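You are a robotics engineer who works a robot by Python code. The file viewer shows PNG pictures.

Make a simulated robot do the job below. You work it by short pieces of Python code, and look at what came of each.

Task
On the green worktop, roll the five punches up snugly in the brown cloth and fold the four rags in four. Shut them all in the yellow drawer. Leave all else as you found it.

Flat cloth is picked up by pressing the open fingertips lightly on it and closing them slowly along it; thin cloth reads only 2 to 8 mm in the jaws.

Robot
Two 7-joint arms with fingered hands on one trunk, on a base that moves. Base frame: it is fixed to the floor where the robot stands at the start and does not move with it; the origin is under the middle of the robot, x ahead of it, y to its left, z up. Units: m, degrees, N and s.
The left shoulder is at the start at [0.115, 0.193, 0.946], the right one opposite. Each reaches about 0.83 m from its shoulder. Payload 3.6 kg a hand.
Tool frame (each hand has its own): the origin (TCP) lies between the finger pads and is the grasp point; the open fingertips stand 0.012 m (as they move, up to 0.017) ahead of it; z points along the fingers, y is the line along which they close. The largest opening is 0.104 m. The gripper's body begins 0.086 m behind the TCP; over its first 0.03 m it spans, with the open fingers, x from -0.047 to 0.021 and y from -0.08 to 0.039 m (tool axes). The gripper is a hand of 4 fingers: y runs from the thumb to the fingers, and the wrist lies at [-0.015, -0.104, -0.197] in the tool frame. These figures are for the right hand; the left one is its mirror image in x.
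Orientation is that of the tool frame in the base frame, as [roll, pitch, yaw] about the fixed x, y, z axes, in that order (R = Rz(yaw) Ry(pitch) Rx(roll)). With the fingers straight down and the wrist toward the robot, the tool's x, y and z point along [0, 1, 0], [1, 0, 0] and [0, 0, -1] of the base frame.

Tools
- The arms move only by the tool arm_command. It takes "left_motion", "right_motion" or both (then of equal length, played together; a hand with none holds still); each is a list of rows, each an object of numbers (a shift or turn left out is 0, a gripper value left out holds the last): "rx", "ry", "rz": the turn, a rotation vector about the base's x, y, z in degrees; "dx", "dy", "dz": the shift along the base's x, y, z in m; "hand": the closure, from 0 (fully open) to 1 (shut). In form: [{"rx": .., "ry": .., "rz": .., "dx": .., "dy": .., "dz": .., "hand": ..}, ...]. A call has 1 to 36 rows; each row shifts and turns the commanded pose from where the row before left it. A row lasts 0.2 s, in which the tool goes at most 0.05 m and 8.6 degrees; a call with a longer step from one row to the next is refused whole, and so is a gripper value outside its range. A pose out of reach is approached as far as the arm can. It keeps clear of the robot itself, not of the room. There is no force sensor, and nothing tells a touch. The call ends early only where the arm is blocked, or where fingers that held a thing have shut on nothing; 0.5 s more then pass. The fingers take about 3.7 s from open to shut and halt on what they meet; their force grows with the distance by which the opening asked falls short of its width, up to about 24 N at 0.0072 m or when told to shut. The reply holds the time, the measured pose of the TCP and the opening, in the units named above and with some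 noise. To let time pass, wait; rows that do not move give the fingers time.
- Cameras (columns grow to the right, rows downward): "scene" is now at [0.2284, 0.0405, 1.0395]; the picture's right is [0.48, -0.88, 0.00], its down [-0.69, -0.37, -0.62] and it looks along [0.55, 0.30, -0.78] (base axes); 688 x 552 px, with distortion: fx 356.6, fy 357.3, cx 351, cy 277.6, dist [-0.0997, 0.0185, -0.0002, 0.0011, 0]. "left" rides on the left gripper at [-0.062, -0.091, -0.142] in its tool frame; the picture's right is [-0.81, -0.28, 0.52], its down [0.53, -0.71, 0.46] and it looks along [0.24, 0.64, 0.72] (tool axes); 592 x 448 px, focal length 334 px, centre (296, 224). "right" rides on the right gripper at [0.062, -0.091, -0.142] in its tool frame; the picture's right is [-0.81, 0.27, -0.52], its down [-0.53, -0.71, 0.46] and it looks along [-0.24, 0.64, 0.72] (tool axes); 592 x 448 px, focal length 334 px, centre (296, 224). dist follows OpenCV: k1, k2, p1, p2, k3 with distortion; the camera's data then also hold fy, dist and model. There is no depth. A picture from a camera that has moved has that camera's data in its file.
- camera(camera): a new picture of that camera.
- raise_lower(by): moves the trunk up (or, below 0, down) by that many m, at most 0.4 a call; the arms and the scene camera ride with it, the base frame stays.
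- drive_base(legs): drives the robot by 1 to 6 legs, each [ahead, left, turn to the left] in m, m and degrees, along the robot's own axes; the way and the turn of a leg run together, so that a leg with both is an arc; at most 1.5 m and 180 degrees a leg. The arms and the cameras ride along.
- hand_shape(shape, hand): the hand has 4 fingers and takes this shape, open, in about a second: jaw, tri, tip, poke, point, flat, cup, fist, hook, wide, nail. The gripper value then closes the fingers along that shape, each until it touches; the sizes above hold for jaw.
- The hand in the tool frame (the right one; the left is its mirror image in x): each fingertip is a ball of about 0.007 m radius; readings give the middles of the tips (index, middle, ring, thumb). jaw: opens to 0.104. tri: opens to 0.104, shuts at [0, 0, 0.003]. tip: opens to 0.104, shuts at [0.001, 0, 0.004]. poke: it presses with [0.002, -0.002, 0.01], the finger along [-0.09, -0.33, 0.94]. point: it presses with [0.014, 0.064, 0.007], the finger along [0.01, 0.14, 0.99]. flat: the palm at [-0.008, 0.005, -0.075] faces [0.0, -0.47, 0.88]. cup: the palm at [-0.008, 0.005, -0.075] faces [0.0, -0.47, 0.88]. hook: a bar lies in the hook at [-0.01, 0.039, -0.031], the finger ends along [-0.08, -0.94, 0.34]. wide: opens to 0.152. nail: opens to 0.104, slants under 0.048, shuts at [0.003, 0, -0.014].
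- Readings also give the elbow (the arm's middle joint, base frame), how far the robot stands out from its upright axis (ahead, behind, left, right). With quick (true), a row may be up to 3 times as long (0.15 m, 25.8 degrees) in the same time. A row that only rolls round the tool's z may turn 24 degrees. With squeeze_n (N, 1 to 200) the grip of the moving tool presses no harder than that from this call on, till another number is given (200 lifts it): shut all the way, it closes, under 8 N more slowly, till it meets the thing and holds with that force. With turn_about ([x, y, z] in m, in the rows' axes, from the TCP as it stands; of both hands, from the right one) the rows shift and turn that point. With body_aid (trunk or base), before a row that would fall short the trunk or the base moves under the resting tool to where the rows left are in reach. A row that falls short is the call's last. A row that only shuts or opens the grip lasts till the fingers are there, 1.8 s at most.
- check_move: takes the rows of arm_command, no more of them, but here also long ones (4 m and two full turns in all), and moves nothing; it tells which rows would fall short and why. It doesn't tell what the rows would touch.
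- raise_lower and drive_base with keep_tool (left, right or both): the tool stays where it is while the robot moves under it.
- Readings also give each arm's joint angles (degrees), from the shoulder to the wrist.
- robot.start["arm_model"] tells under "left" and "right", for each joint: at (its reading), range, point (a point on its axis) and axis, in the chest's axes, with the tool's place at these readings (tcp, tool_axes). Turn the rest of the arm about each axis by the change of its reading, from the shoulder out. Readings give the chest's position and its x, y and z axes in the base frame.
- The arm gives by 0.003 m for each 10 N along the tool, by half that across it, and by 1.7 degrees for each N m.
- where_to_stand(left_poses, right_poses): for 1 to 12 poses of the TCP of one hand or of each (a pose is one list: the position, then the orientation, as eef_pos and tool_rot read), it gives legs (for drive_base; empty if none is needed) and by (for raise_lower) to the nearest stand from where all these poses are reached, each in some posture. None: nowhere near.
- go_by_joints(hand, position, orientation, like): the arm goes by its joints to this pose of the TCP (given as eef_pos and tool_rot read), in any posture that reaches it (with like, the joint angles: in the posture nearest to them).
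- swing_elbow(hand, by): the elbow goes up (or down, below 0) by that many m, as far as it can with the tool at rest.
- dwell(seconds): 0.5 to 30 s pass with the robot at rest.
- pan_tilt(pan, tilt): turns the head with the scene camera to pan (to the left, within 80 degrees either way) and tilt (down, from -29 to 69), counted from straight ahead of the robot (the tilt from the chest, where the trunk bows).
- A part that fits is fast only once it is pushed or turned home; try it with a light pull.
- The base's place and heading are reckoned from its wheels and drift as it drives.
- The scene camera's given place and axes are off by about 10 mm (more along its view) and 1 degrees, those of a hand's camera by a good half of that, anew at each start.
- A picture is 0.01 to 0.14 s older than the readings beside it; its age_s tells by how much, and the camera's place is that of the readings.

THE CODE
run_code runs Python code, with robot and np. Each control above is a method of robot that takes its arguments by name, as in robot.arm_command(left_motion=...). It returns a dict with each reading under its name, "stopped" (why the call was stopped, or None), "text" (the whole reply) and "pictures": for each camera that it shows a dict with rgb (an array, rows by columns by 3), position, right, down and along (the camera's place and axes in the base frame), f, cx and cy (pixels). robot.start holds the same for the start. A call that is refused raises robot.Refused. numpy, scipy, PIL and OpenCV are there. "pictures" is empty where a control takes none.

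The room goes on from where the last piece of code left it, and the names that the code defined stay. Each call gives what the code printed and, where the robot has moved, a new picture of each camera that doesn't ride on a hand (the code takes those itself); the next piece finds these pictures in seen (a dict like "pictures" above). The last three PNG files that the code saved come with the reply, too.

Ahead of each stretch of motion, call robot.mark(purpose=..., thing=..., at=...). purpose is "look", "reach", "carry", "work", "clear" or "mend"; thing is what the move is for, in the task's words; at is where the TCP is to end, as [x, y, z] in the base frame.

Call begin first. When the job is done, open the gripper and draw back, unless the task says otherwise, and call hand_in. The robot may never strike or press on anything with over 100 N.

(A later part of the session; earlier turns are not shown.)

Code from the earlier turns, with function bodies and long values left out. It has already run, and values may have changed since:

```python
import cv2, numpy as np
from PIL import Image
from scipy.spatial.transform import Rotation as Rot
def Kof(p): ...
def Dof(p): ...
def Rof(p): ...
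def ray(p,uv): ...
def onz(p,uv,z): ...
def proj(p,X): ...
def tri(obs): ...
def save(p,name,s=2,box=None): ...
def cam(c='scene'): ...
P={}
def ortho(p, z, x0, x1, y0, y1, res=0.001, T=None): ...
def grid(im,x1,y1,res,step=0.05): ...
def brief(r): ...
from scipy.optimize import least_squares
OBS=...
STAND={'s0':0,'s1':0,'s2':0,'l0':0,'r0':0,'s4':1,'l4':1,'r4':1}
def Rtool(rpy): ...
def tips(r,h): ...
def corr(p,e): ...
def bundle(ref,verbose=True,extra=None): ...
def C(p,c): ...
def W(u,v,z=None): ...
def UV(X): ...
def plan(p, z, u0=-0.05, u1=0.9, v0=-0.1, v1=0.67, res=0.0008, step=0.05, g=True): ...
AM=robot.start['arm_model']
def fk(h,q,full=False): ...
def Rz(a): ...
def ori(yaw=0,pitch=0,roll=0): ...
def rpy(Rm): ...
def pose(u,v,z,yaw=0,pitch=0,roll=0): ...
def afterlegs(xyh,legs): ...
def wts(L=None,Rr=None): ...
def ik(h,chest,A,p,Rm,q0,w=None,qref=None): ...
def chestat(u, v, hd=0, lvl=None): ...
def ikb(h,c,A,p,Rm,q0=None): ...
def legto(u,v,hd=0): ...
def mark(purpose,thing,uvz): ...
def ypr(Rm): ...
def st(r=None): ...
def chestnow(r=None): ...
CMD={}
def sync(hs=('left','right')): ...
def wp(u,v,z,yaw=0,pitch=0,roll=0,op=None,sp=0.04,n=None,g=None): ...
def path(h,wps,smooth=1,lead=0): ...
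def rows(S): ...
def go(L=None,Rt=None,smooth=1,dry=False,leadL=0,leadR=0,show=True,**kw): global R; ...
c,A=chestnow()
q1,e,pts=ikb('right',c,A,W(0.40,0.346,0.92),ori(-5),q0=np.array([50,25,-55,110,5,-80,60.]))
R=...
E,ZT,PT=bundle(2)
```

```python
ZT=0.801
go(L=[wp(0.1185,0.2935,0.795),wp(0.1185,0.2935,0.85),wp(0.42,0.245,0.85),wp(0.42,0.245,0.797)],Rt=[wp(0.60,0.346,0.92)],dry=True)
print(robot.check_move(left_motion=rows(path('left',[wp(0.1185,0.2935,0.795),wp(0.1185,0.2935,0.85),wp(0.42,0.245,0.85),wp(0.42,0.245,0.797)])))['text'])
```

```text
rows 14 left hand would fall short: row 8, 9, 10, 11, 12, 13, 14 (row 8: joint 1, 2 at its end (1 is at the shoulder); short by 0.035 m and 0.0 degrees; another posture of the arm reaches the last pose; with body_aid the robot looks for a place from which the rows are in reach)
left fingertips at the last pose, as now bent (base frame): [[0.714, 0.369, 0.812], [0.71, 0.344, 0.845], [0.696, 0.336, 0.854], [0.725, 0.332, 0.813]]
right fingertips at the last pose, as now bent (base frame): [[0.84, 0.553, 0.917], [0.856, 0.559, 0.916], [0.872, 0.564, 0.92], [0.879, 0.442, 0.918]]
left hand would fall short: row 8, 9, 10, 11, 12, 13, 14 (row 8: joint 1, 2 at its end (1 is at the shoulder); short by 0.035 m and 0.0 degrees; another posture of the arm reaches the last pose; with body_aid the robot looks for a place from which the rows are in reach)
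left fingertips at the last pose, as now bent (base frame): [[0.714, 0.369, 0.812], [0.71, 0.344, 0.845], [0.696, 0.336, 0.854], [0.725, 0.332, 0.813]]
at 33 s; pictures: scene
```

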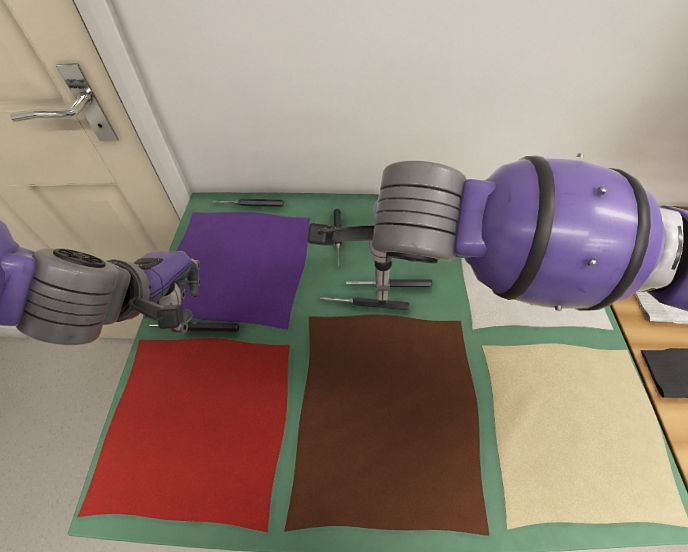

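```python
def ikelb(h,p,Rm,ez,q0,c=None,A=None):
    if c is None: c,A=chestnow()
    lo,hi=np.array(AM[h]['range']).T
    pl=A.T@(np.array(p)-c);Rl=A.T@Rm
    def f(q):
        pp,RR,pts,_=fk(h,q,True);return np.r_[(pp-pl)*1000,Rot.from_matrix(RR@Rl.T).as_rotvec()*200,((A@pts[3]+c)[2]-ez)*20]
    s=least_squares(f,q0,bounds=(lo+2,hi-2));return s.x,np.linalg.norm(f(s.x)[:6])
def simj(h,q1):
    c,A=chestnow();q0=np.array(R[h+'_joint angles'])
    for s in np.linspace(0,1,9):
        p,Rm,pts,ax=fk(h,q0+(q1-q0)*s,True);p=A@p+c;Rm=A@Rm
        print(round(s,2),UV(p),np.round(ypr(Rm)),'wrist',UV(A@pts[5]+c),'elb',UV(A@pts[3]+c))
for ez in (1.03,1.07):
    qL,e=ikelb('left',W(0.1185,0.2935,0.86),ori(),ez,np.array([34,54,-45,118,16,-62,57.]));print(np.round(qL),e);simj('left',qL)
```

```text
[ 25.  49. -26. 125.  21. -72.  45.] 2.556978354439884e-12
0.0 [0.1197 0.2929 0.8703] [-0.  0. -0.] wrist [0.1045 0.1883 1.0676] elb [-0.0926  0.1155  1.2666]
0.12 [0.0342 0.3032 0.8951] [ 6.  4. -7.] wrist [0.0554 0.187  1.0852] elb [-0.123   0.0669  1.2789]
0.25 [-0.0309  0.2941  0.9104] [ 11.   6. -12.] wrist [0.0174 0.1767 1.0947] elb [-0.1448  0.017   1.2734]
0.38 [-0.0706  0.2755  0.9115] [ 15.   6. -14.] wrist [-0.0067  0.1634  1.0943] elb [-0.1573 -0.028   1.2508]
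0.5 [-0.0824  0.2578  0.8994] [ 18.   5. -13.] wrist [-0.0153  0.1527  1.0851] elb [-0.16   -0.0623  1.214 ]
0.62 [-0.066   0.2492  0.8796] [ 19.   3. -11.] wrist [-0.0076  0.1494  1.0711] elb [-0.1528 -0.0817  1.1674]
0.75 [-0.024   0.2537  0.8609] [16.  0. -8.] wrist [0.016  0.1555 1.0579] elb [-0.1359 -0.0837  1.117 ]
0.88 [0.0395 0.2702 0.8521] [ 9. -1. -4.] wrist [0.0539 0.17   1.0516] elb [-0.1099 -0.068   1.0692]
1.0 [0.1185 0.2935 0.86  ] [-0. -0.  0.] wrist [0.1035 0.189  1.0572] elb [-0.0758 -0.0366  1.03  ]
[ 34.  58. -39. 125.  22. -68.  56.] 1.040145441844541e-13
0.0 [0.1197 0.2929 0.8703] [-0.  0. -0.] wrist [0.1045 0.1883 1.0676] elb [-0.0926  0.1155  1.2666]
0.12 [0.0343 0.302  0.8946] [ 6.  4. -7.] wrist [0.0553 0.1871 1.0854] elb [-0.1205  0.0703  1.2835]
0.25 [-0.0301  0.2928  0.9099] [ 11.   6. -11.] wrist [0.0172 0.177  1.0954] elb [-0.1414  0.0236  1.2827]
0.38 [-0.0686  0.2749  0.9113] [ 16.   6. -13.] wrist [-0.0069  0.164   1.0955] elb [-0.1548 -0.0183  1.2649]
0.5 [-0.0789  0.2585  0.8995] [ 19.   5. -12.] wrist [-0.0152  0.1538  1.0867] elb [-0.1602 -0.0497  1.2328]
0.62 [-0.0614  0.2515  0.8805] [ 19.   2. -10.] wrist [-0.0072  0.151   1.0729] elb [-0.1574 -0.0663  1.1912]
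0.75 [-0.0191  0.2568  0.8627] [16.  0. -6.] wrist [0.0167 0.1573 1.0598] elb [-0.1465 -0.0656  1.1461]
0.88 [0.043  0.2727 0.8541] [ 9. -1. -3.] wrist [0.0545 0.1714 1.0532] elb [-0.128  -0.0474  1.1037]
1.0 [0.1185 0.2935 0.86  ] [-0. -0.  0.] wrist [0.1034 0.1891 1.0572] elb [-0.1025 -0.014   1.07  ]
at 33 s; pictures: none, as the robot has not moved
```

```python
mark('reach','the punch between the red and purple rags',(0.1185,0.2935,0.7945))
qL,e=ikelb('left',W(0.1185,0.2935,0.865),ori(),1.05,np.array([34,54,-45,118,16,-62,57.]))
R=robot.go_by_joints(hand='left',position=[float(a) for a in W(0.1185,0.2935,0.865)],orientation=rpy(ori()),like=[float(a) for a in qL]);st();sync(['left'])
ok=go(L=[wp(0.1185,0.2935,0.795),wp(0.1185,0.2935,0.85),wp(0.42,0.245,0.85),wp(0.42,0.245,0.797)],Rt=[wp(0.60,0.346,0.92)],dry=True)
if ok:
    go(L=[wp(0.1185,0.2935,0.81,sp=0.02),wp(0.1185,0.2935,0.7945,sp=0.005)])
    P['l8']=cam('left');save(P['l8'],'a.png',2);print(R['left_fingertips'])
```

```text
left uvz [0.1191 0.293  0.8646] ypr [ 0.2 -0.  -0.2] open 0.0241 nail q [ 28.  52. -30. 126.  21. -72.  48.] elb [-0.09 -0.03  1.04]
right uvz [0.4    0.3462 0.9202] ypr [-5.  -0.1  0.1] open 0.1038 jaw q [ 85.  34. -85. 116.  30. -88.  86.] elb [0.69 0.17 1.12]
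t 35.8 base [ 0.3424 -0.1308] -0.1 chest [ 0.3443 -0.0982  1.2485]
rows 14 in reach
left uvz [0.1181 0.2943 0.7949] ypr [-0.4  0.   0.4] open 0.0241 nail q [ 24.  48. -32. 115.  15. -61.  47.] elb [-0.07 -0.04  1.02]
right uvz [0.4    0.3461 0.9201] ypr [-5.  -0.1  0.1] open 0.1038 jaw q [ 85.  34. -85. 116.  30. -88.  86.] elb [0.69 0.17 1.12]
t 37.4 base [ 0.3424 -0.1308] -0.1 chest [ 0.3443 -0.0982  1.2484]
 err left [-0.4  0.8  0.4] tips z [0.8021 0.835  0.8435 0.8028]
[[-0.0016, 0.0195, -0.0142], [0.0084, -0.0042, -0.0472], [0.0245, -0.0071, -0.0558], [-0.0015, -0.0196, -0.0149]]
at 37 s; pictures: scene, a.png
```

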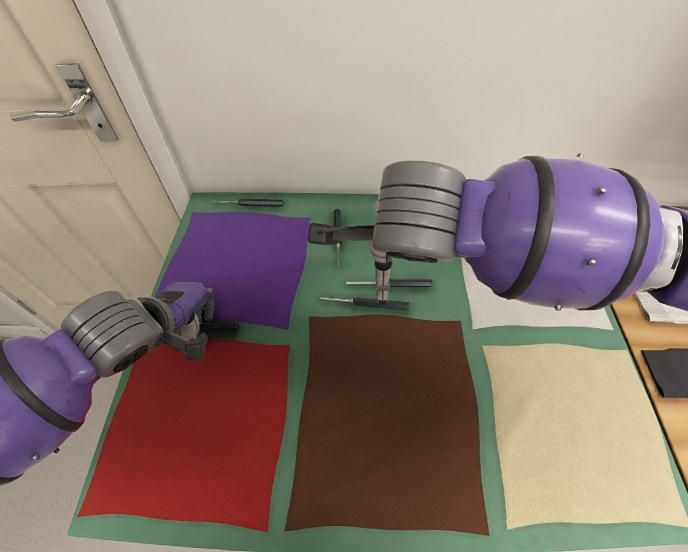

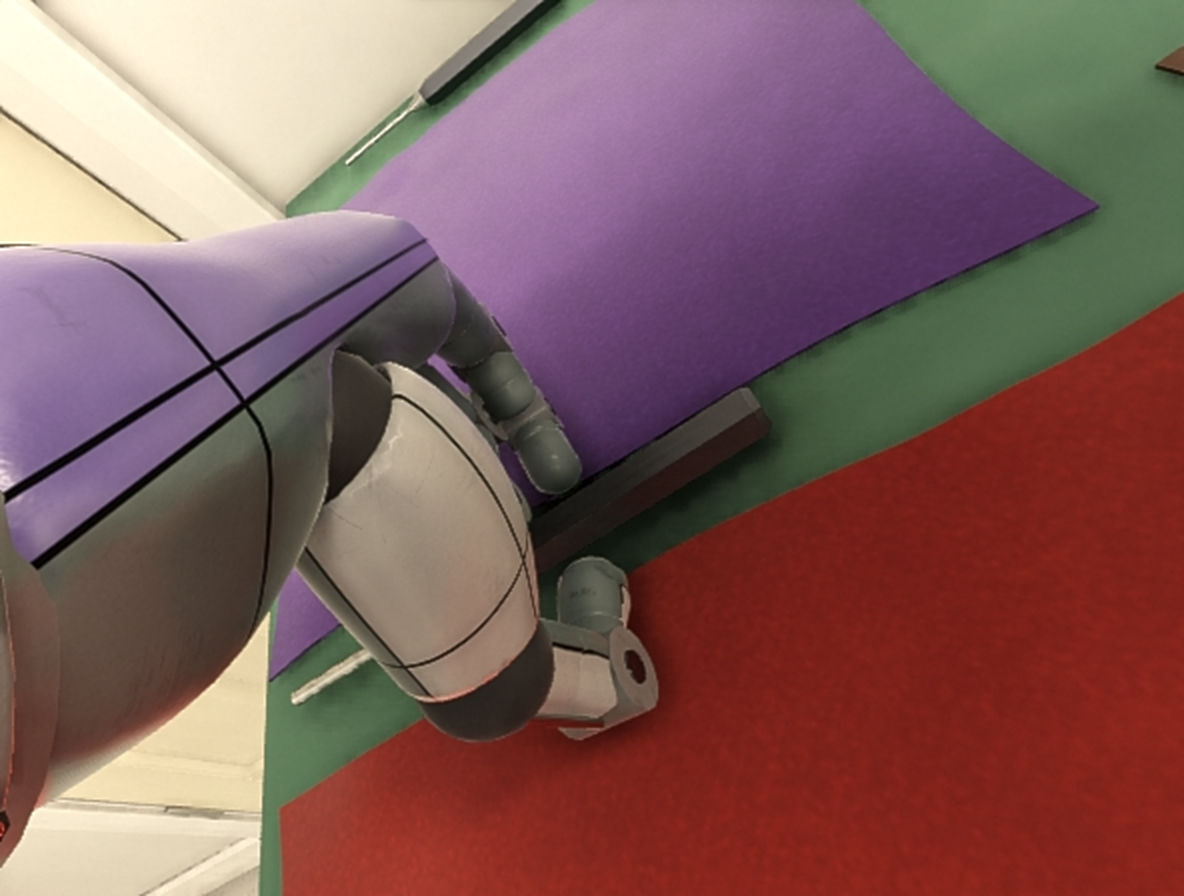

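```python
for nm,a,b in (('pFR',(1099,206),(1083,396)),('rBL',(280,807),(461,822)),('bBL',(1155,66),(1127,284))):
    X,e=tri([(C(P['l8'],'l'),np.array(a)/2),(C(P['l7'],'l'),np.array(b)/2)]);print(nm,UV(X),e)
go(L=[wp(0.1185,0.2935,0.7928,n=2)]);print(R['left_fingertips'])
go(L=[wp(0.1185,0.2935,0.7928,op=0,n=1)],squeeze_n=8);print(R['left_fingertips'])
P['l9']=cam('left');save(P['l9'],'a.png',2)
mark('carry','the first punch',(0.1185,0.2935,0.83))
go(L=[wp(0.1185,0.2935,0.83,sp=0.008)]);print(R['left_fingertips'])
P['l10']=cam('left');save(P['l10'],'b.png',2)
```

```text
pFR [0.2508 0.2954 0.805 ] [array([-0.6,  0.1]), array([0.3, 0. ])]
rBL [0.0098 0.2711 0.8029] [array([-0.2,  0.7]), array([ 0.1, -0.6])]
bBL [0.2833 0.3208 0.8034] [array([-0.1,  0. ]), array([-0., -0.])]
left uvz [0.1181 0.2945 0.794 ] ypr [-0.4  0.   0.4] open 0.0241 nail q [ 24.  48. -33. 115.  15. -60.  47.] elb [-0.07 -0.04  1.02]
right uvz [0.4    0.346  0.9201] ypr [-5.  -0.1  0.1] open 0.1038 jaw q [ 85.  34. -85. 116.  30. -88.  86.] elb [0.69 0.17 1.12]
t 38.1 base [ 0.3424 -0.1308] -0.1 chest [ 0.3443 -0.0983  1.2485]
 err left [-0.4  1.   1.2] tips z [0.8012 0.8341 0.8426 0.8019]
[[-0.0016, 0.0195, -0.0142], [0.0084, -0.0042, -0.0472], [0.0245, -0.0071, -0.0558], [-0.0015, -0.0196, -0.0149]]
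left uvz [0.1181 0.2945 0.7938] ypr [-0.3 -0.   0.4] open 0.0093 nail q [ 24.  48. -33. 115.  15. -60.  47.] elb [-0.07 -0.04  1.02]
right uvz [0.4    0.346  0.9202] ypr [-5.  -0.1  0.1] open 0.1038 jaw q [ 85.  34. -85. 116.  30. -88.  86.] elb [0.69 0.17 1.12]
t 39.6 base [ 0.3424 -0.1308] -0.1 chest [ 0.3443 -0.0983  1.2485]
 err left [-0.4  1.   1. ] tips z [0.8003 0.8392 0.8463 0.8022]
[[-0.0032, 0.01, -0.0135], [0.0095, -0.0037, -0.0525], [0.0249, -0.0071, -0.0597], [-0.0024, -0.0133, -0.0154]]
left uvz [0.118  0.2941 0.8302] ypr [-0.3 -0.   0.4] open 0.0067 nail q [ 26.  51. -32. 121.  19. -66.  48.] elb [-0.08 -0.04  1.04]
right uvz [0.3999 0.3464 0.9208] ypr [-5.   0.   0.1] open 0.1038 jaw q [ 85.  34. -85. 116.  30. -88.  86.] elb [0.69 0.17 1.12]
t 41.1 base [ 0.3424 -0.1308] -0.1 chest [ 0.3443 -0.098   1.2481]
 err left [-0.5  0.6  0.2] tips z [0.8362 0.8819 0.8888 0.8375]
[[-0.0032, 0.0099, -0.013], [0.009, -0.0017, -0.0588], [0.0253, -0.004, -0.0658], [-0.0022, -0.0125, -0.0143]]
at 41 s; pictures: scene, a.png, b.png
```

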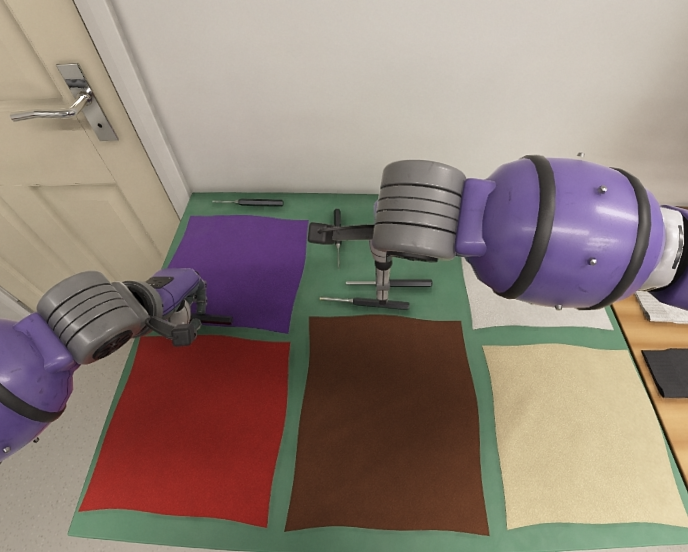

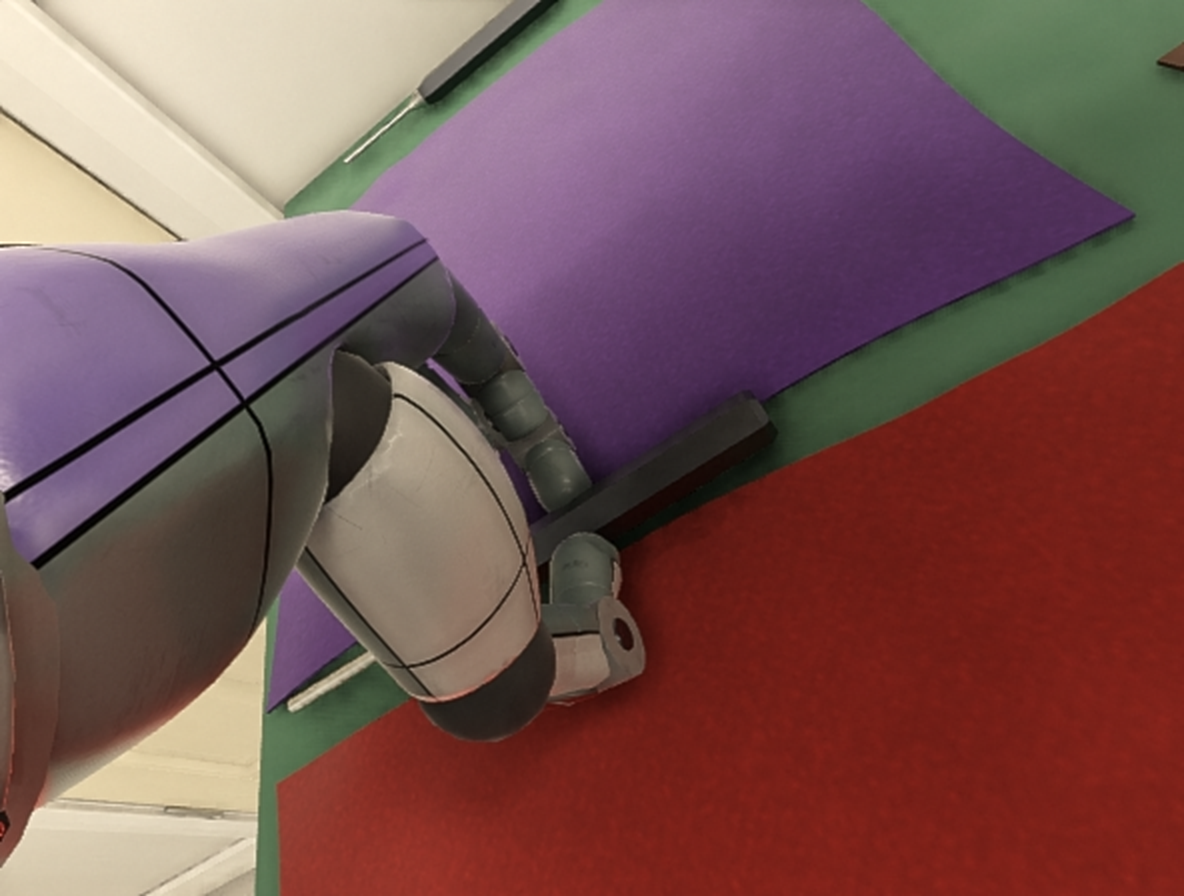

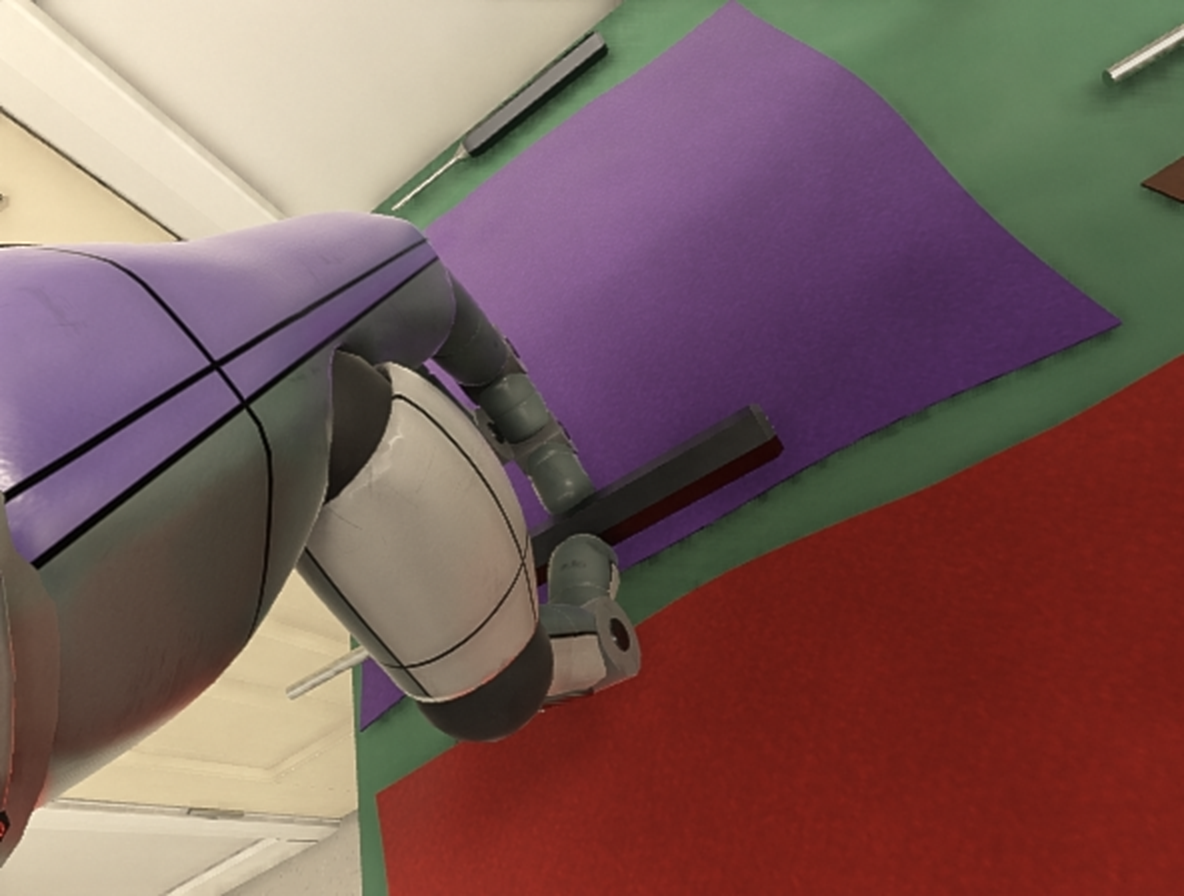

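```python
mark('reach','the nearest punch behind the brown cloth',(0.402,0.348,0.7925))
R=robot.hand_shape(shape='nail',hand='right');CMD['right'][2]=0.0
go(Rt=[wp(0.402,0.348,0.83,-5,op=0.024,n=14),wp(0.402,0.348,0.81,-5,sp=0.01),wp(0.402,0.348,0.7925,-5,sp=0.005)]);print(R['right_fingertips'])
save(cam('right'),'a.png',2)
go(Rt=[wp(0.402,0.348,0.7925,-5,op=0,n=1)],squeeze_n=8);print(R['right_fingertips'])
mark('carry','a punch to the brown cloth',(0.426,0.25,0.795))
go(Rt=[wp(0.402,0.348,0.825,-5,sp=0.008),wp(0.426,0.25,0.825,0,sp=0.025)]);print(R['right_fingertips'])
P['r11']=cam('right');save(P['r11'],'b.png',2)
zb=R['right_eef_pos'][2]+0.012
Image.fromarray(plan(C(P['r11'],'r'),zb,0.28,0.54,0.16,0.36,res=0.00025,step=0.02)).save('c.png')
```

```text
left uvz [0.1181 0.2938 0.8293] ypr [-0.4 -0.1  0.4] open 0.0067 nail q [ 26.  51. -32. 121.  19. -66.  48.] elb [-0.08 -0.04  1.04]
right uvz [0.4013 0.3489 0.7936] ypr [-4.9  0.6 -0.1] open 0.0238 nail q [ 74.  30. -92. 101.  16. -74.  90.] elb [0.67 0.15 1.07]
t 46.5 base [ 0.3424 -0.1308] -0.1 chest [ 0.3442 -0.0979  1.248 ]
 err right [-0.7  0.9  1.1] tips z [0.8007 0.8345 0.8426 0.8014]
[[0.0034, 0.0195, -0.0139], [-0.0094, -0.0045, -0.048], [-0.0251, -0.0075, -0.0561], [0.0021, -0.0202, -0.015]]
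left uvz [0.118  0.2941 0.83  ] ypr [-0.4  0.   0.4] open 0.0067 nail q [ 26.  51. -32. 121.  19. -66.  48.] elb [-0.08 -0.04  1.04]
right uvz [0.4017 0.349  0.7932] ypr [-4.9  0.2 -0.1] open 0.0087 nail q [ 74.  30. -92. 101.  16. -74.  90.] elb [0.67 0.15 1.07]
t 48.6 base [ 0.3424 -0.1308] -0.1 chest [ 0.3442 -0.0981  1.2481]
 err right [-0.3  1.   0.7] tips z [0.7997 0.8383 0.8456 0.8027]
[[0.0024, 0.0105, -0.0135], [-0.0095, -0.0045, -0.0521], [-0.0244, -0.0073, -0.0595], [0.0019, -0.0127, -0.0165]]
left uvz [0.118  0.2941 0.8299] ypr [-0.4  0.   0.4] open 0.0067 nail q [ 26.  51. -32. 121.  19. -66.  48.] elb [-0.08 -0.04  1.04]
right uvz [0.426  0.2506 0.825 ] ypr [-0.2  0.4 -0.2] open 0.007 nail q [ 72.  42. -96. 125.  10. -82.  94.] elb [0.72 0.11 1.08]
t 51.1 base [ 0.3424 -0.1308] -0.1 chest [ 0.3443 -0.0983  1.2488]
 err right [0.  0.6 0. ] tips z [0.8316 0.8765 0.8841 0.8333]
[[0.0033, 0.01, -0.0135], [-0.0093, -0.0035, -0.0586], [-0.0249, -0.0054, -0.0662], [0.0033, -0.0147, -0.0154]]
at 51 s; pictures: scene, a.png, b.png, c.png
```

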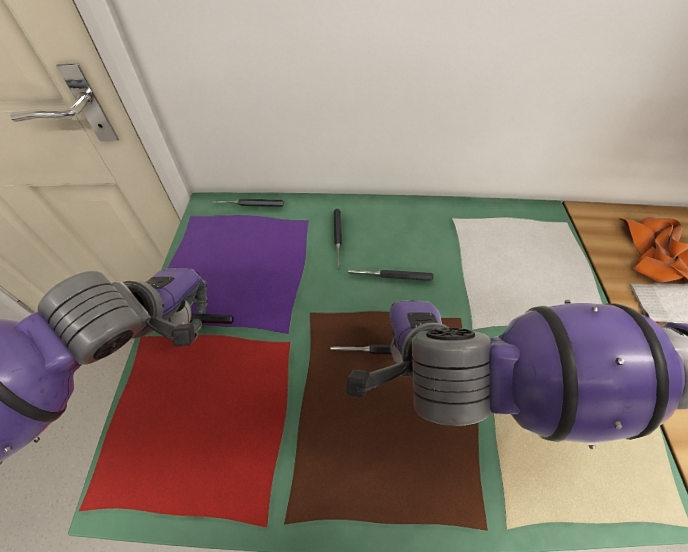

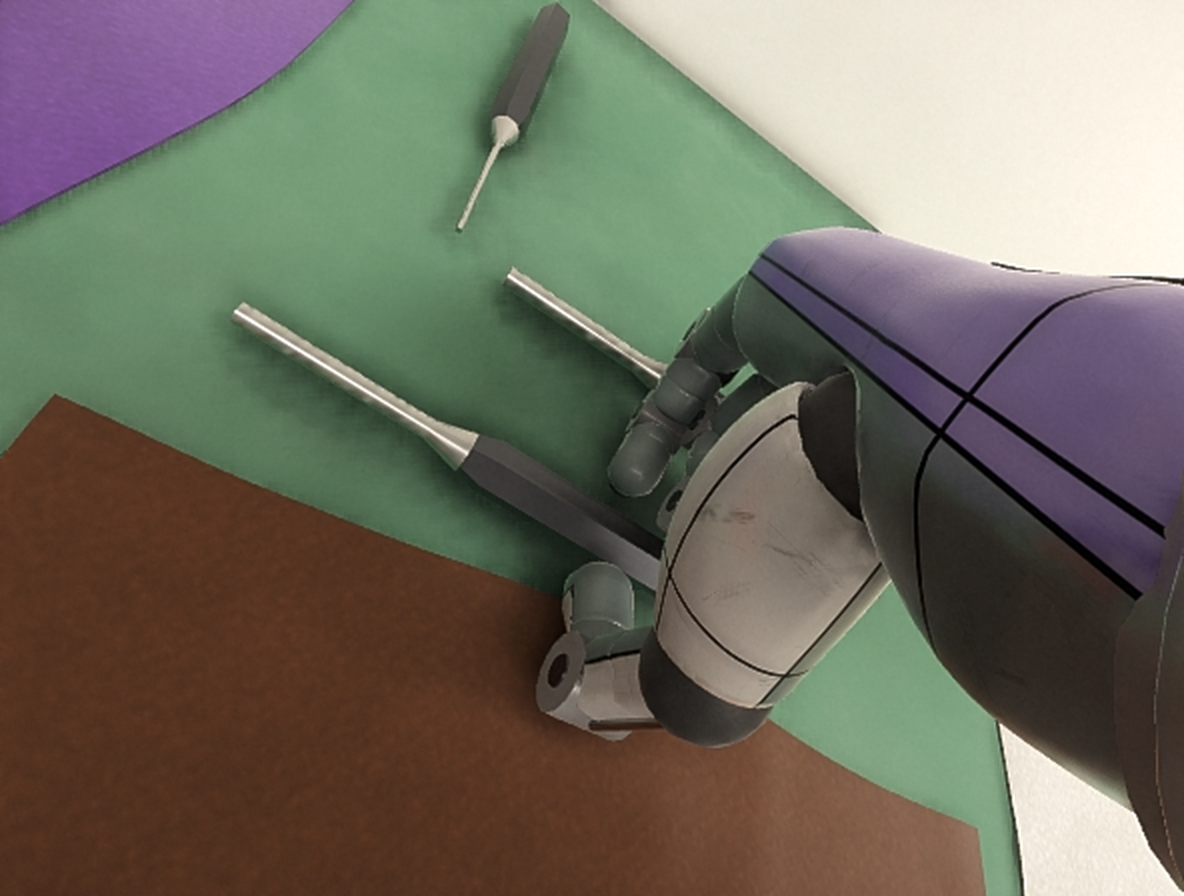

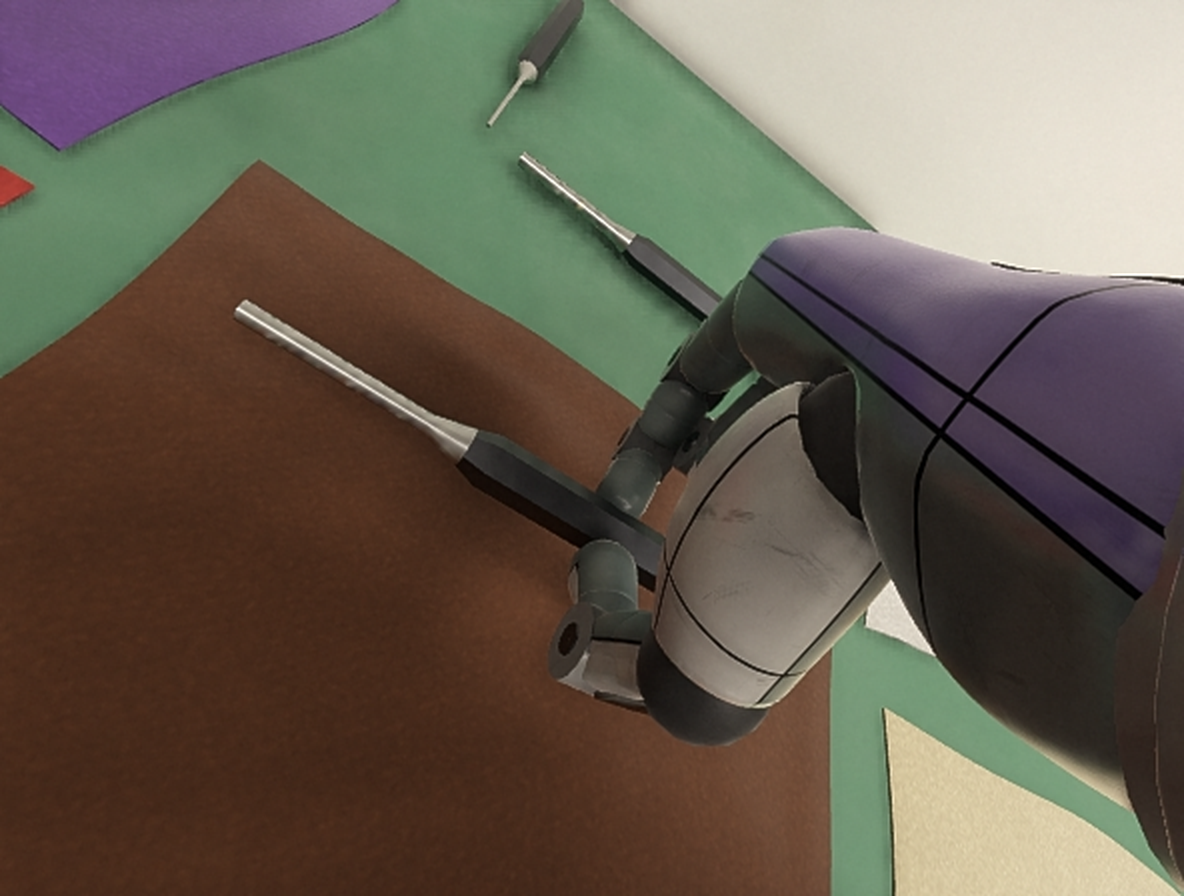

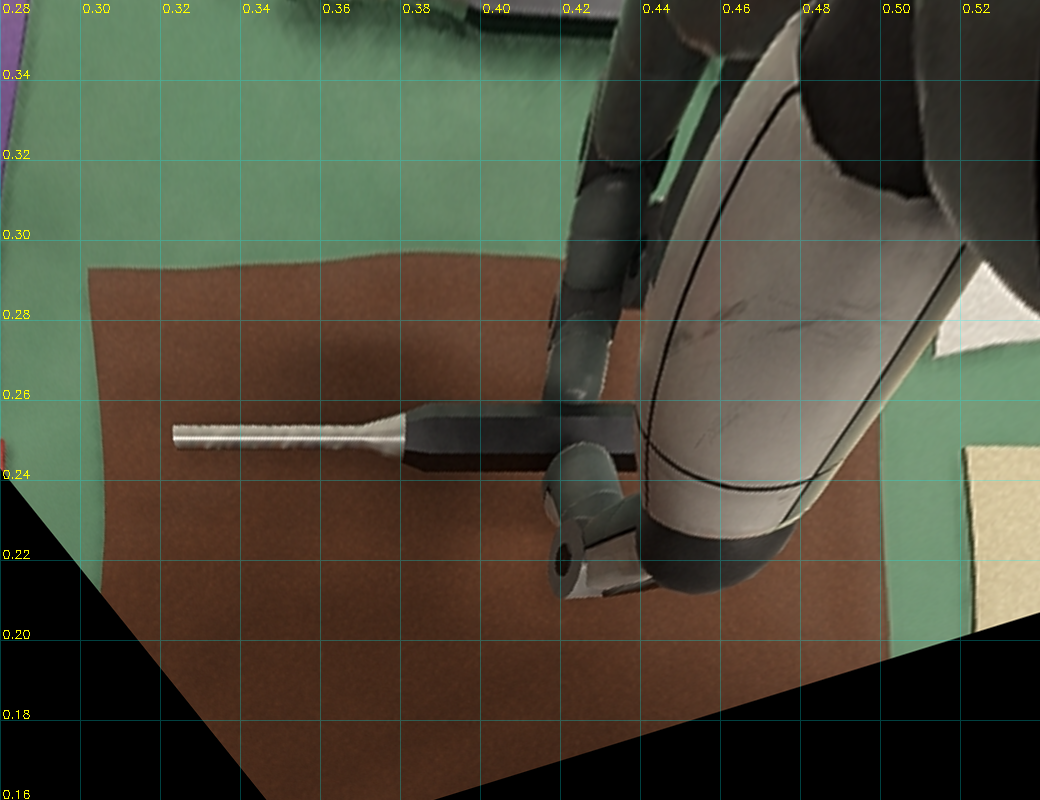

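```python
def warp(p,O,ex,ey,nx,ny,res):
    X,Y=np.meshgrid(np.arange(nx)*res,np.arange(ny)*res)
    Wd=np.array(O)+X[...,None]*ex+Y[...,None]*ey
    uv=proj(p,Wd.reshape(-1,3)).reshape(ny,nx,2).astype(np.float32)
    return cv2.remap(p['rgb'],uv[...,0]-.5,uv[...,1]-.5,cv2.INTER_CUBIC)
def profile(p,r,h,x=0.003,y0=-0.08,y1=0.12,z0=-0.11,z1=0.03,res=0.0002,gain=1.5):
    Rm=Rtool(r[h+'_tool_rot']);t=np.array(r[h+'_eef_pos']);sx=1 if h=='right' else -1
    im=warp(p,t+Rm@[x*sx,y0,z0],Rm[:,1],Rm[:,2],int((y1-y0)/res),int((z1-z0)/res),res)
    im=(255*(im/255.)**(1/gain)).astype(np.uint8);ov=im.copy()
    for y in np.arange(y0,y1,0.01):
        c=int(round((y-y0)/res));cv2.line(ov,(c,0),(c,im.shape[0]),(0,255,255),1);cv2.putText(im,'%d'%round(y*1000),(c+2,12),0,0.4,(255,255,0),1)
    for z in np.arange(z0,z1,0.01):
        c=int(round((z-z0)/res));cv2.line(ov,(0,c),(im.shape[1],c),(0,255,255),1);cv2.putText(im,'%d'%round(z*1000),(2,c-2),0,0.4,(255,255,0),1)
    im=cv2.addWeighted(ov,.25,im,.75,0)
    for f in r[h+'_fingertips']: cv2.circle(im,(int((f[1]-y0)/res),int((f[2]-z0)/res)),int(0.007/res),(255,0,0),1)
    return im
Image.fromarray(profile(C(P['r11'],'r'),R,'right')).save('a.png')
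P['s11']=cam();save(P['s11'],'b.png',7,(110,250,260,360))
Image.fromarray(plan(C(P['s11'],'s'),ZT+0.005,0.2,0.6,0.0,0.62,res=0.0006,step=0.02)).save('c.png')
```

```text
at 51 s; pictures: a.png, b.png, c.png
```

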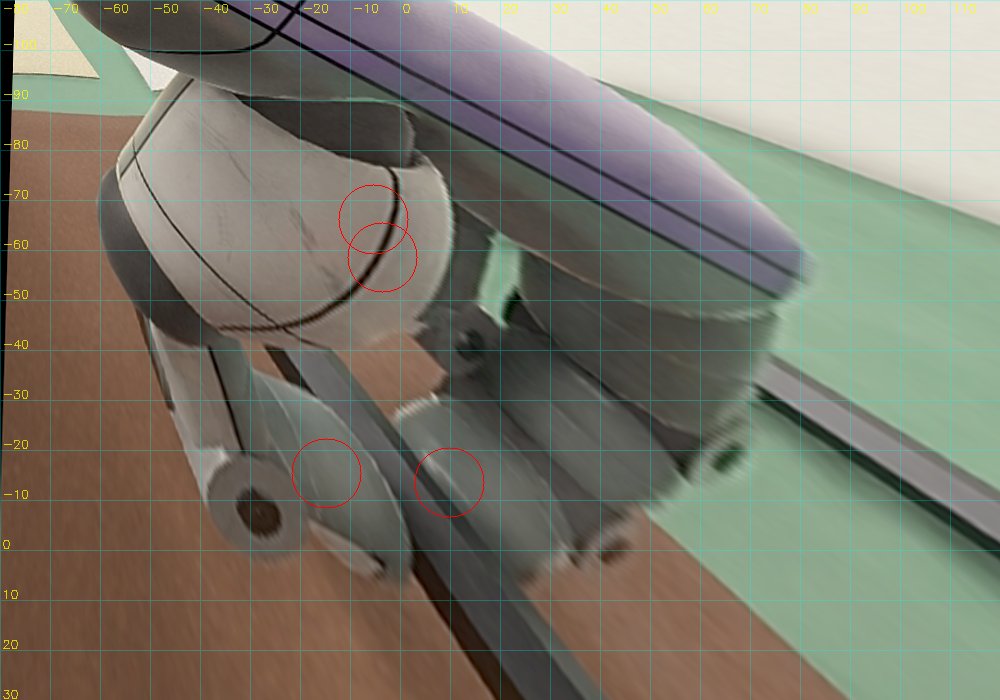

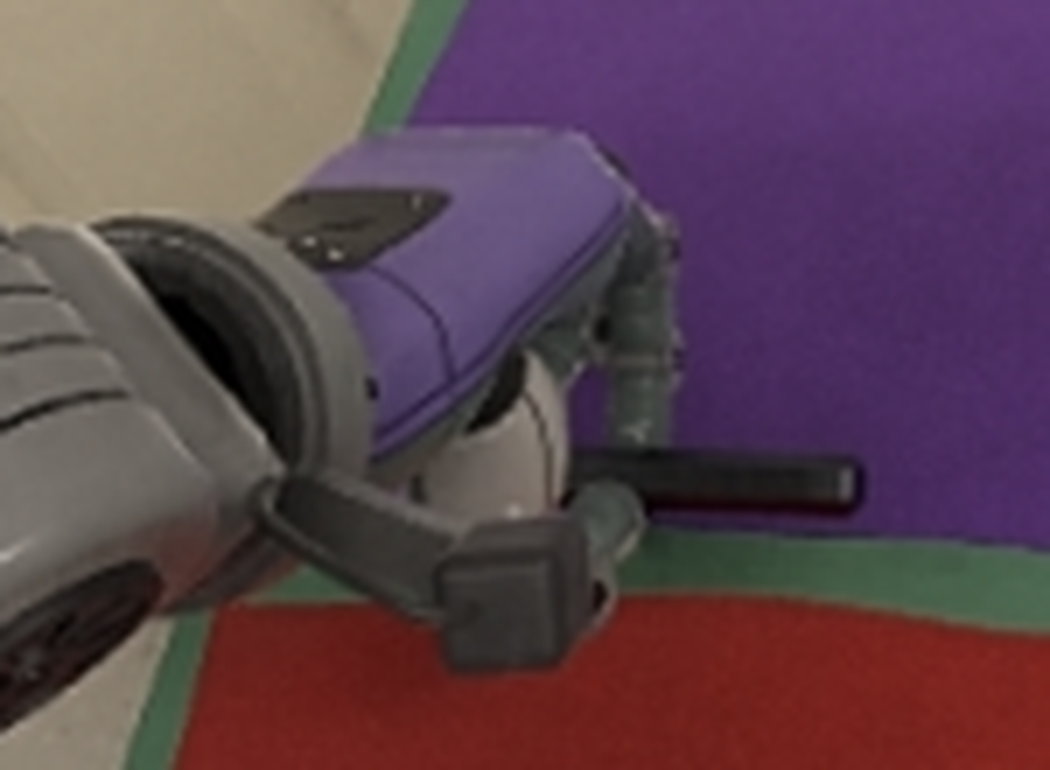

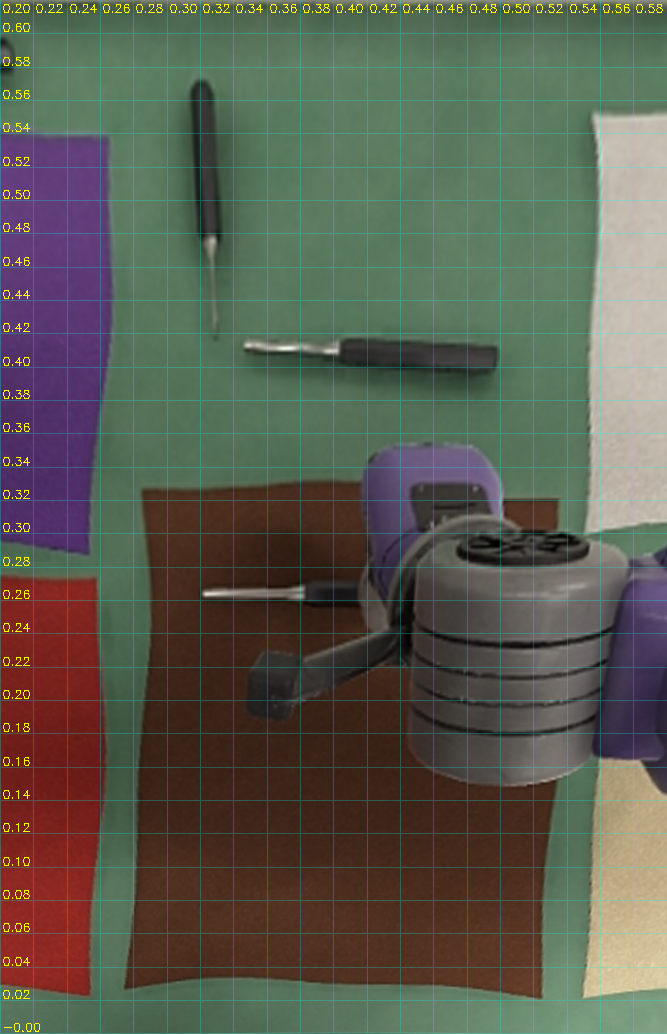

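```python
mark('carry','a punch onto the brown cloth',(0.426,0.2545,0.7975))
go(Rt=[wp(0.426,0.2545,0.805,sp=0.012),wp(0.426,0.2545,0.7972,sp=0.004)],show=False)
go(Rt=[wp(0.426,0.2545,0.7972,op=0.024,n=1)])
# next punch: handle u .404-.498, v .408, angle -2.7
mark('reach','the second middle punch',(0.447,0.409,0.7925))
go(Rt=[wp(0.426,0.2545,0.835,sp=0.02),wp(0.447,0.409,0.835,-2.7,sp=0.035)])
P['r12']=cam('right');P['s12']=cam();save(P['r12'],'a.png',2)
Image.fromarray(plan(C(P['r12'],'r'),ZT+0.0045,0.28,0.54,0.34,0.62,res=0.0003,step=0.02)).save('b.png')
Image.fromarray(plan(C(P['s12'],'s'),ZT+0.006,0.26,0.56,0.16,0.40,res=0.0003,step=0.02)).save('c.png')
```

```text
left uvz [0.118  0.2942 0.8299] ypr [-0.4  0.   0.4] open 0.0067 nail q [ 26.  51. -32. 121.  19. -66.  48.] elb [-0.08 -0.04  1.04]
right uvz [0.4259 0.2552 0.7972] ypr [-0.2  0.3 -0.1] open 0.0241 nail q [ 69.  40. -96. 120.   7. -79.  94.] elb [0.72 0.11 1.07]
t 53.9 base [ 0.3424 -0.1308] -0.1 chest [ 0.3443 -0.0983  1.2488]
 err right [-0.1  0.7  0. ] tips z [0.8037 0.8388 0.8463 0.8047]
left uvz [0.118  0.2943 0.8298] ypr [-0.4  0.   0.4] open 0.0067 nail q [ 26.  51. -32. 121.  19. -66.  48.] elb [-0.08 -0.04  1.04]
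right uvz [0.447  0.4101 0.8343] ypr [-2.6  0.2 -0. ] open 0.0244 nail q [ 82.  35. -90.  96.  27. -65.  79.] elb [0.69 0.16 1.11]
t 55.8 base [ 0.3424 -0.1308] -0.1 chest [ 0.3443 -0.098   1.2485]
 err right [ 0.   1.1 -0.7] tips z [0.8408 0.8742 0.8835 0.8418]
at 56 s; pictures: scene, a.png, b.png, c.png
```

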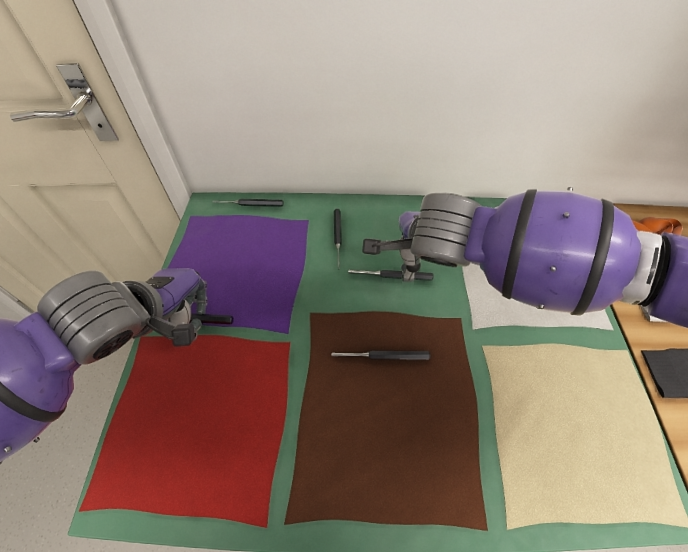

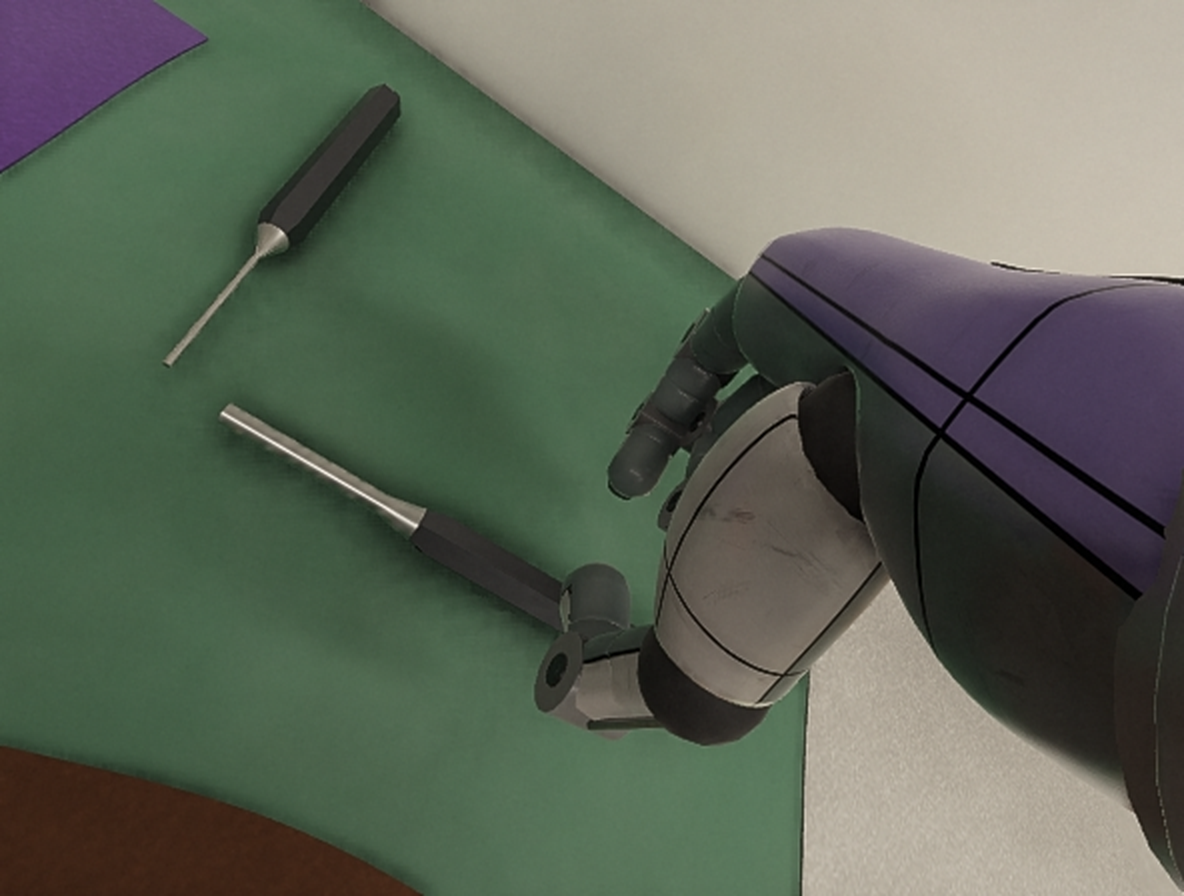

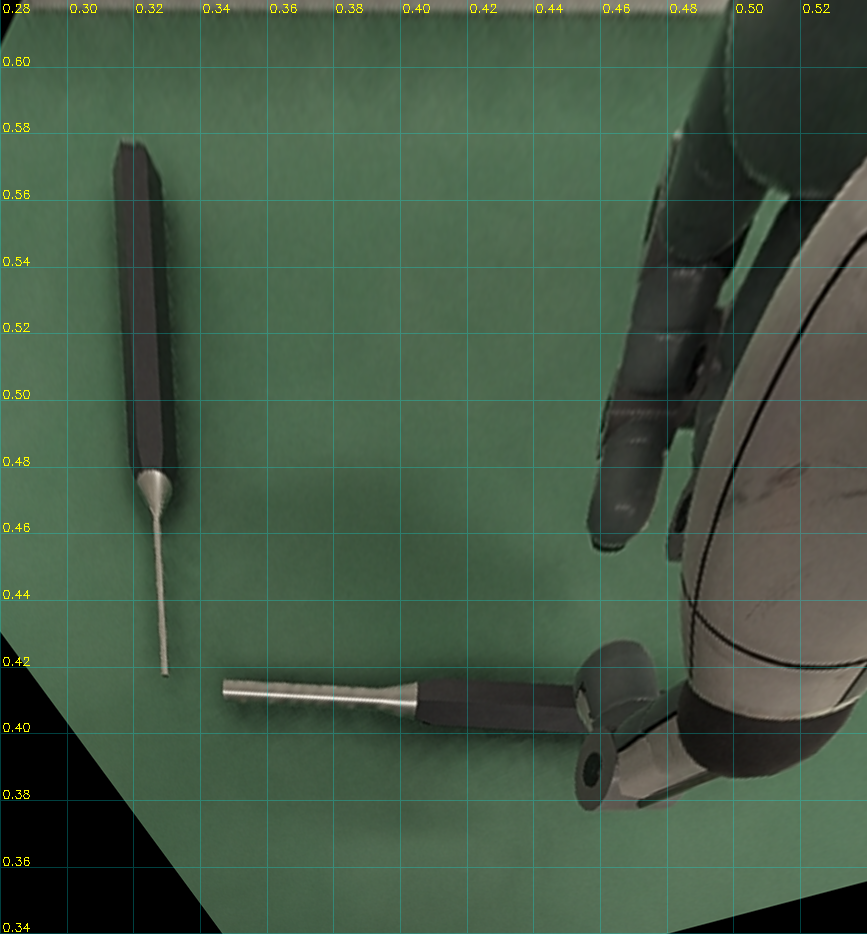

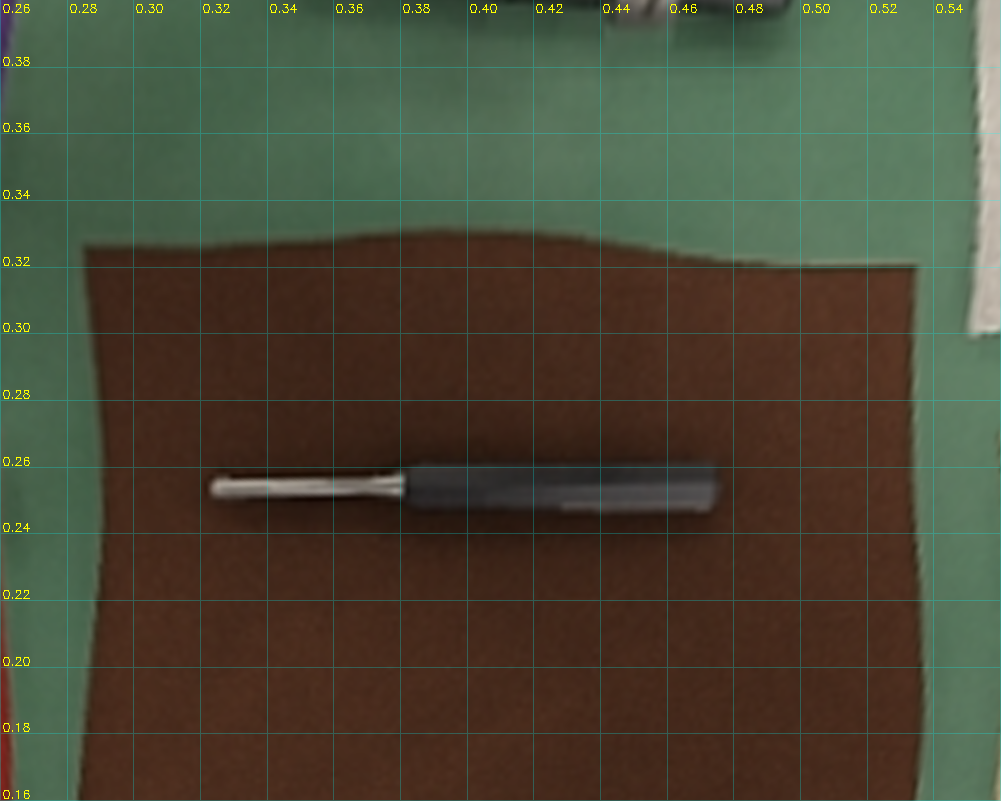

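```python
go(Rt=[wp(0.447,0.4075,0.808,-2.6,sp=0.014),wp(0.447,0.4075,0.7927,-2.6,sp=0.005)],show=False)
go(Rt=[wp(0.447,0.4075,0.7927,-2.6,op=0,n=1)],squeeze_n=8);print(R['right_fingertips'])
mark('carry','a punch onto the brown cloth',(0.4245,0.240,0.807))
go(Rt=[wp(0.447,0.4075,0.825,-2.6,sp=0.008),wp(0.4245,0.240,0.828,0,sp=0.03),wp(0.4245,0.240,0.812,0,sp=0.008)]);print(R['right_fingertips'])
P['r13']=cam('right');save(P['r13'],'a.png',2)
Image.fromarray(plan(C(P['r13'],'r'),R['right_eef_pos'][2]+0.0125,0.28,0.54,0.18,0.32,res=0.00025,step=0.01)).save('b.png')
Image.fromarray(plan(C(P['r13'],'r'),0.8075,0.28,0.54,0.18,0.32,res=0.00025,step=0.01)).save('c.png')
```

```text
left uvz [0.118  0.2941 0.83  ] ypr [-0.4  0.   0.4] open 0.0067 nail q [ 26.  51. -32. 121.  19. -66.  48.] elb [-0.08 -0.04  1.04]
right uvz [0.4471 0.4087 0.793 ] ypr [-2.6  0.4 -0. ] open 0.0093 nail q [ 77.  33. -90.  90.  22. -61.  80.] elb [0.68 0.15 1.09]
t 58.8 base [ 0.3424 -0.1308] -0.1 chest [ 0.3443 -0.0983  1.2485]
 err right [0.1 1.2 0.3] tips z [0.8004 0.8378 0.8453 0.8016]
[[0.0045, 0.0102, -0.0143], [-0.0077, -0.0042, -0.0518], [-0.025, -0.0071, -0.0594], [0.003, -0.0142, -0.0157]]
left uvz [0.118  0.2942 0.8299] ypr [-0.4  0.   0.4] open 0.0067 nail q [ 26.  51. -32. 121.  19. -66.  48.] elb [-0.08 -0.04  1.04]
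right uvz [0.4244 0.2407 0.8118] ypr [-0.2  0.2 -0.2] open 0.0084 nail q [ 70.  41. -97. 125.   7. -82.  94.] elb [0.72 0.11 1.07]
t 61.8 base [ 0.3424 -0.1308] -0.1 chest [ 0.3443 -0.098   1.2482]
 err right [-0.1  0.7 -0.2] tips z [0.8192 0.8634 0.8707 0.8192]
[[0.0045, 0.0102, -0.0143], [-0.0086, -0.003, -0.0586], [-0.0248, -0.0046, -0.066], [0.0022, -0.0139, -0.0144]]
at 62 s; pictures: scene, a.png, b.png, c.png
```

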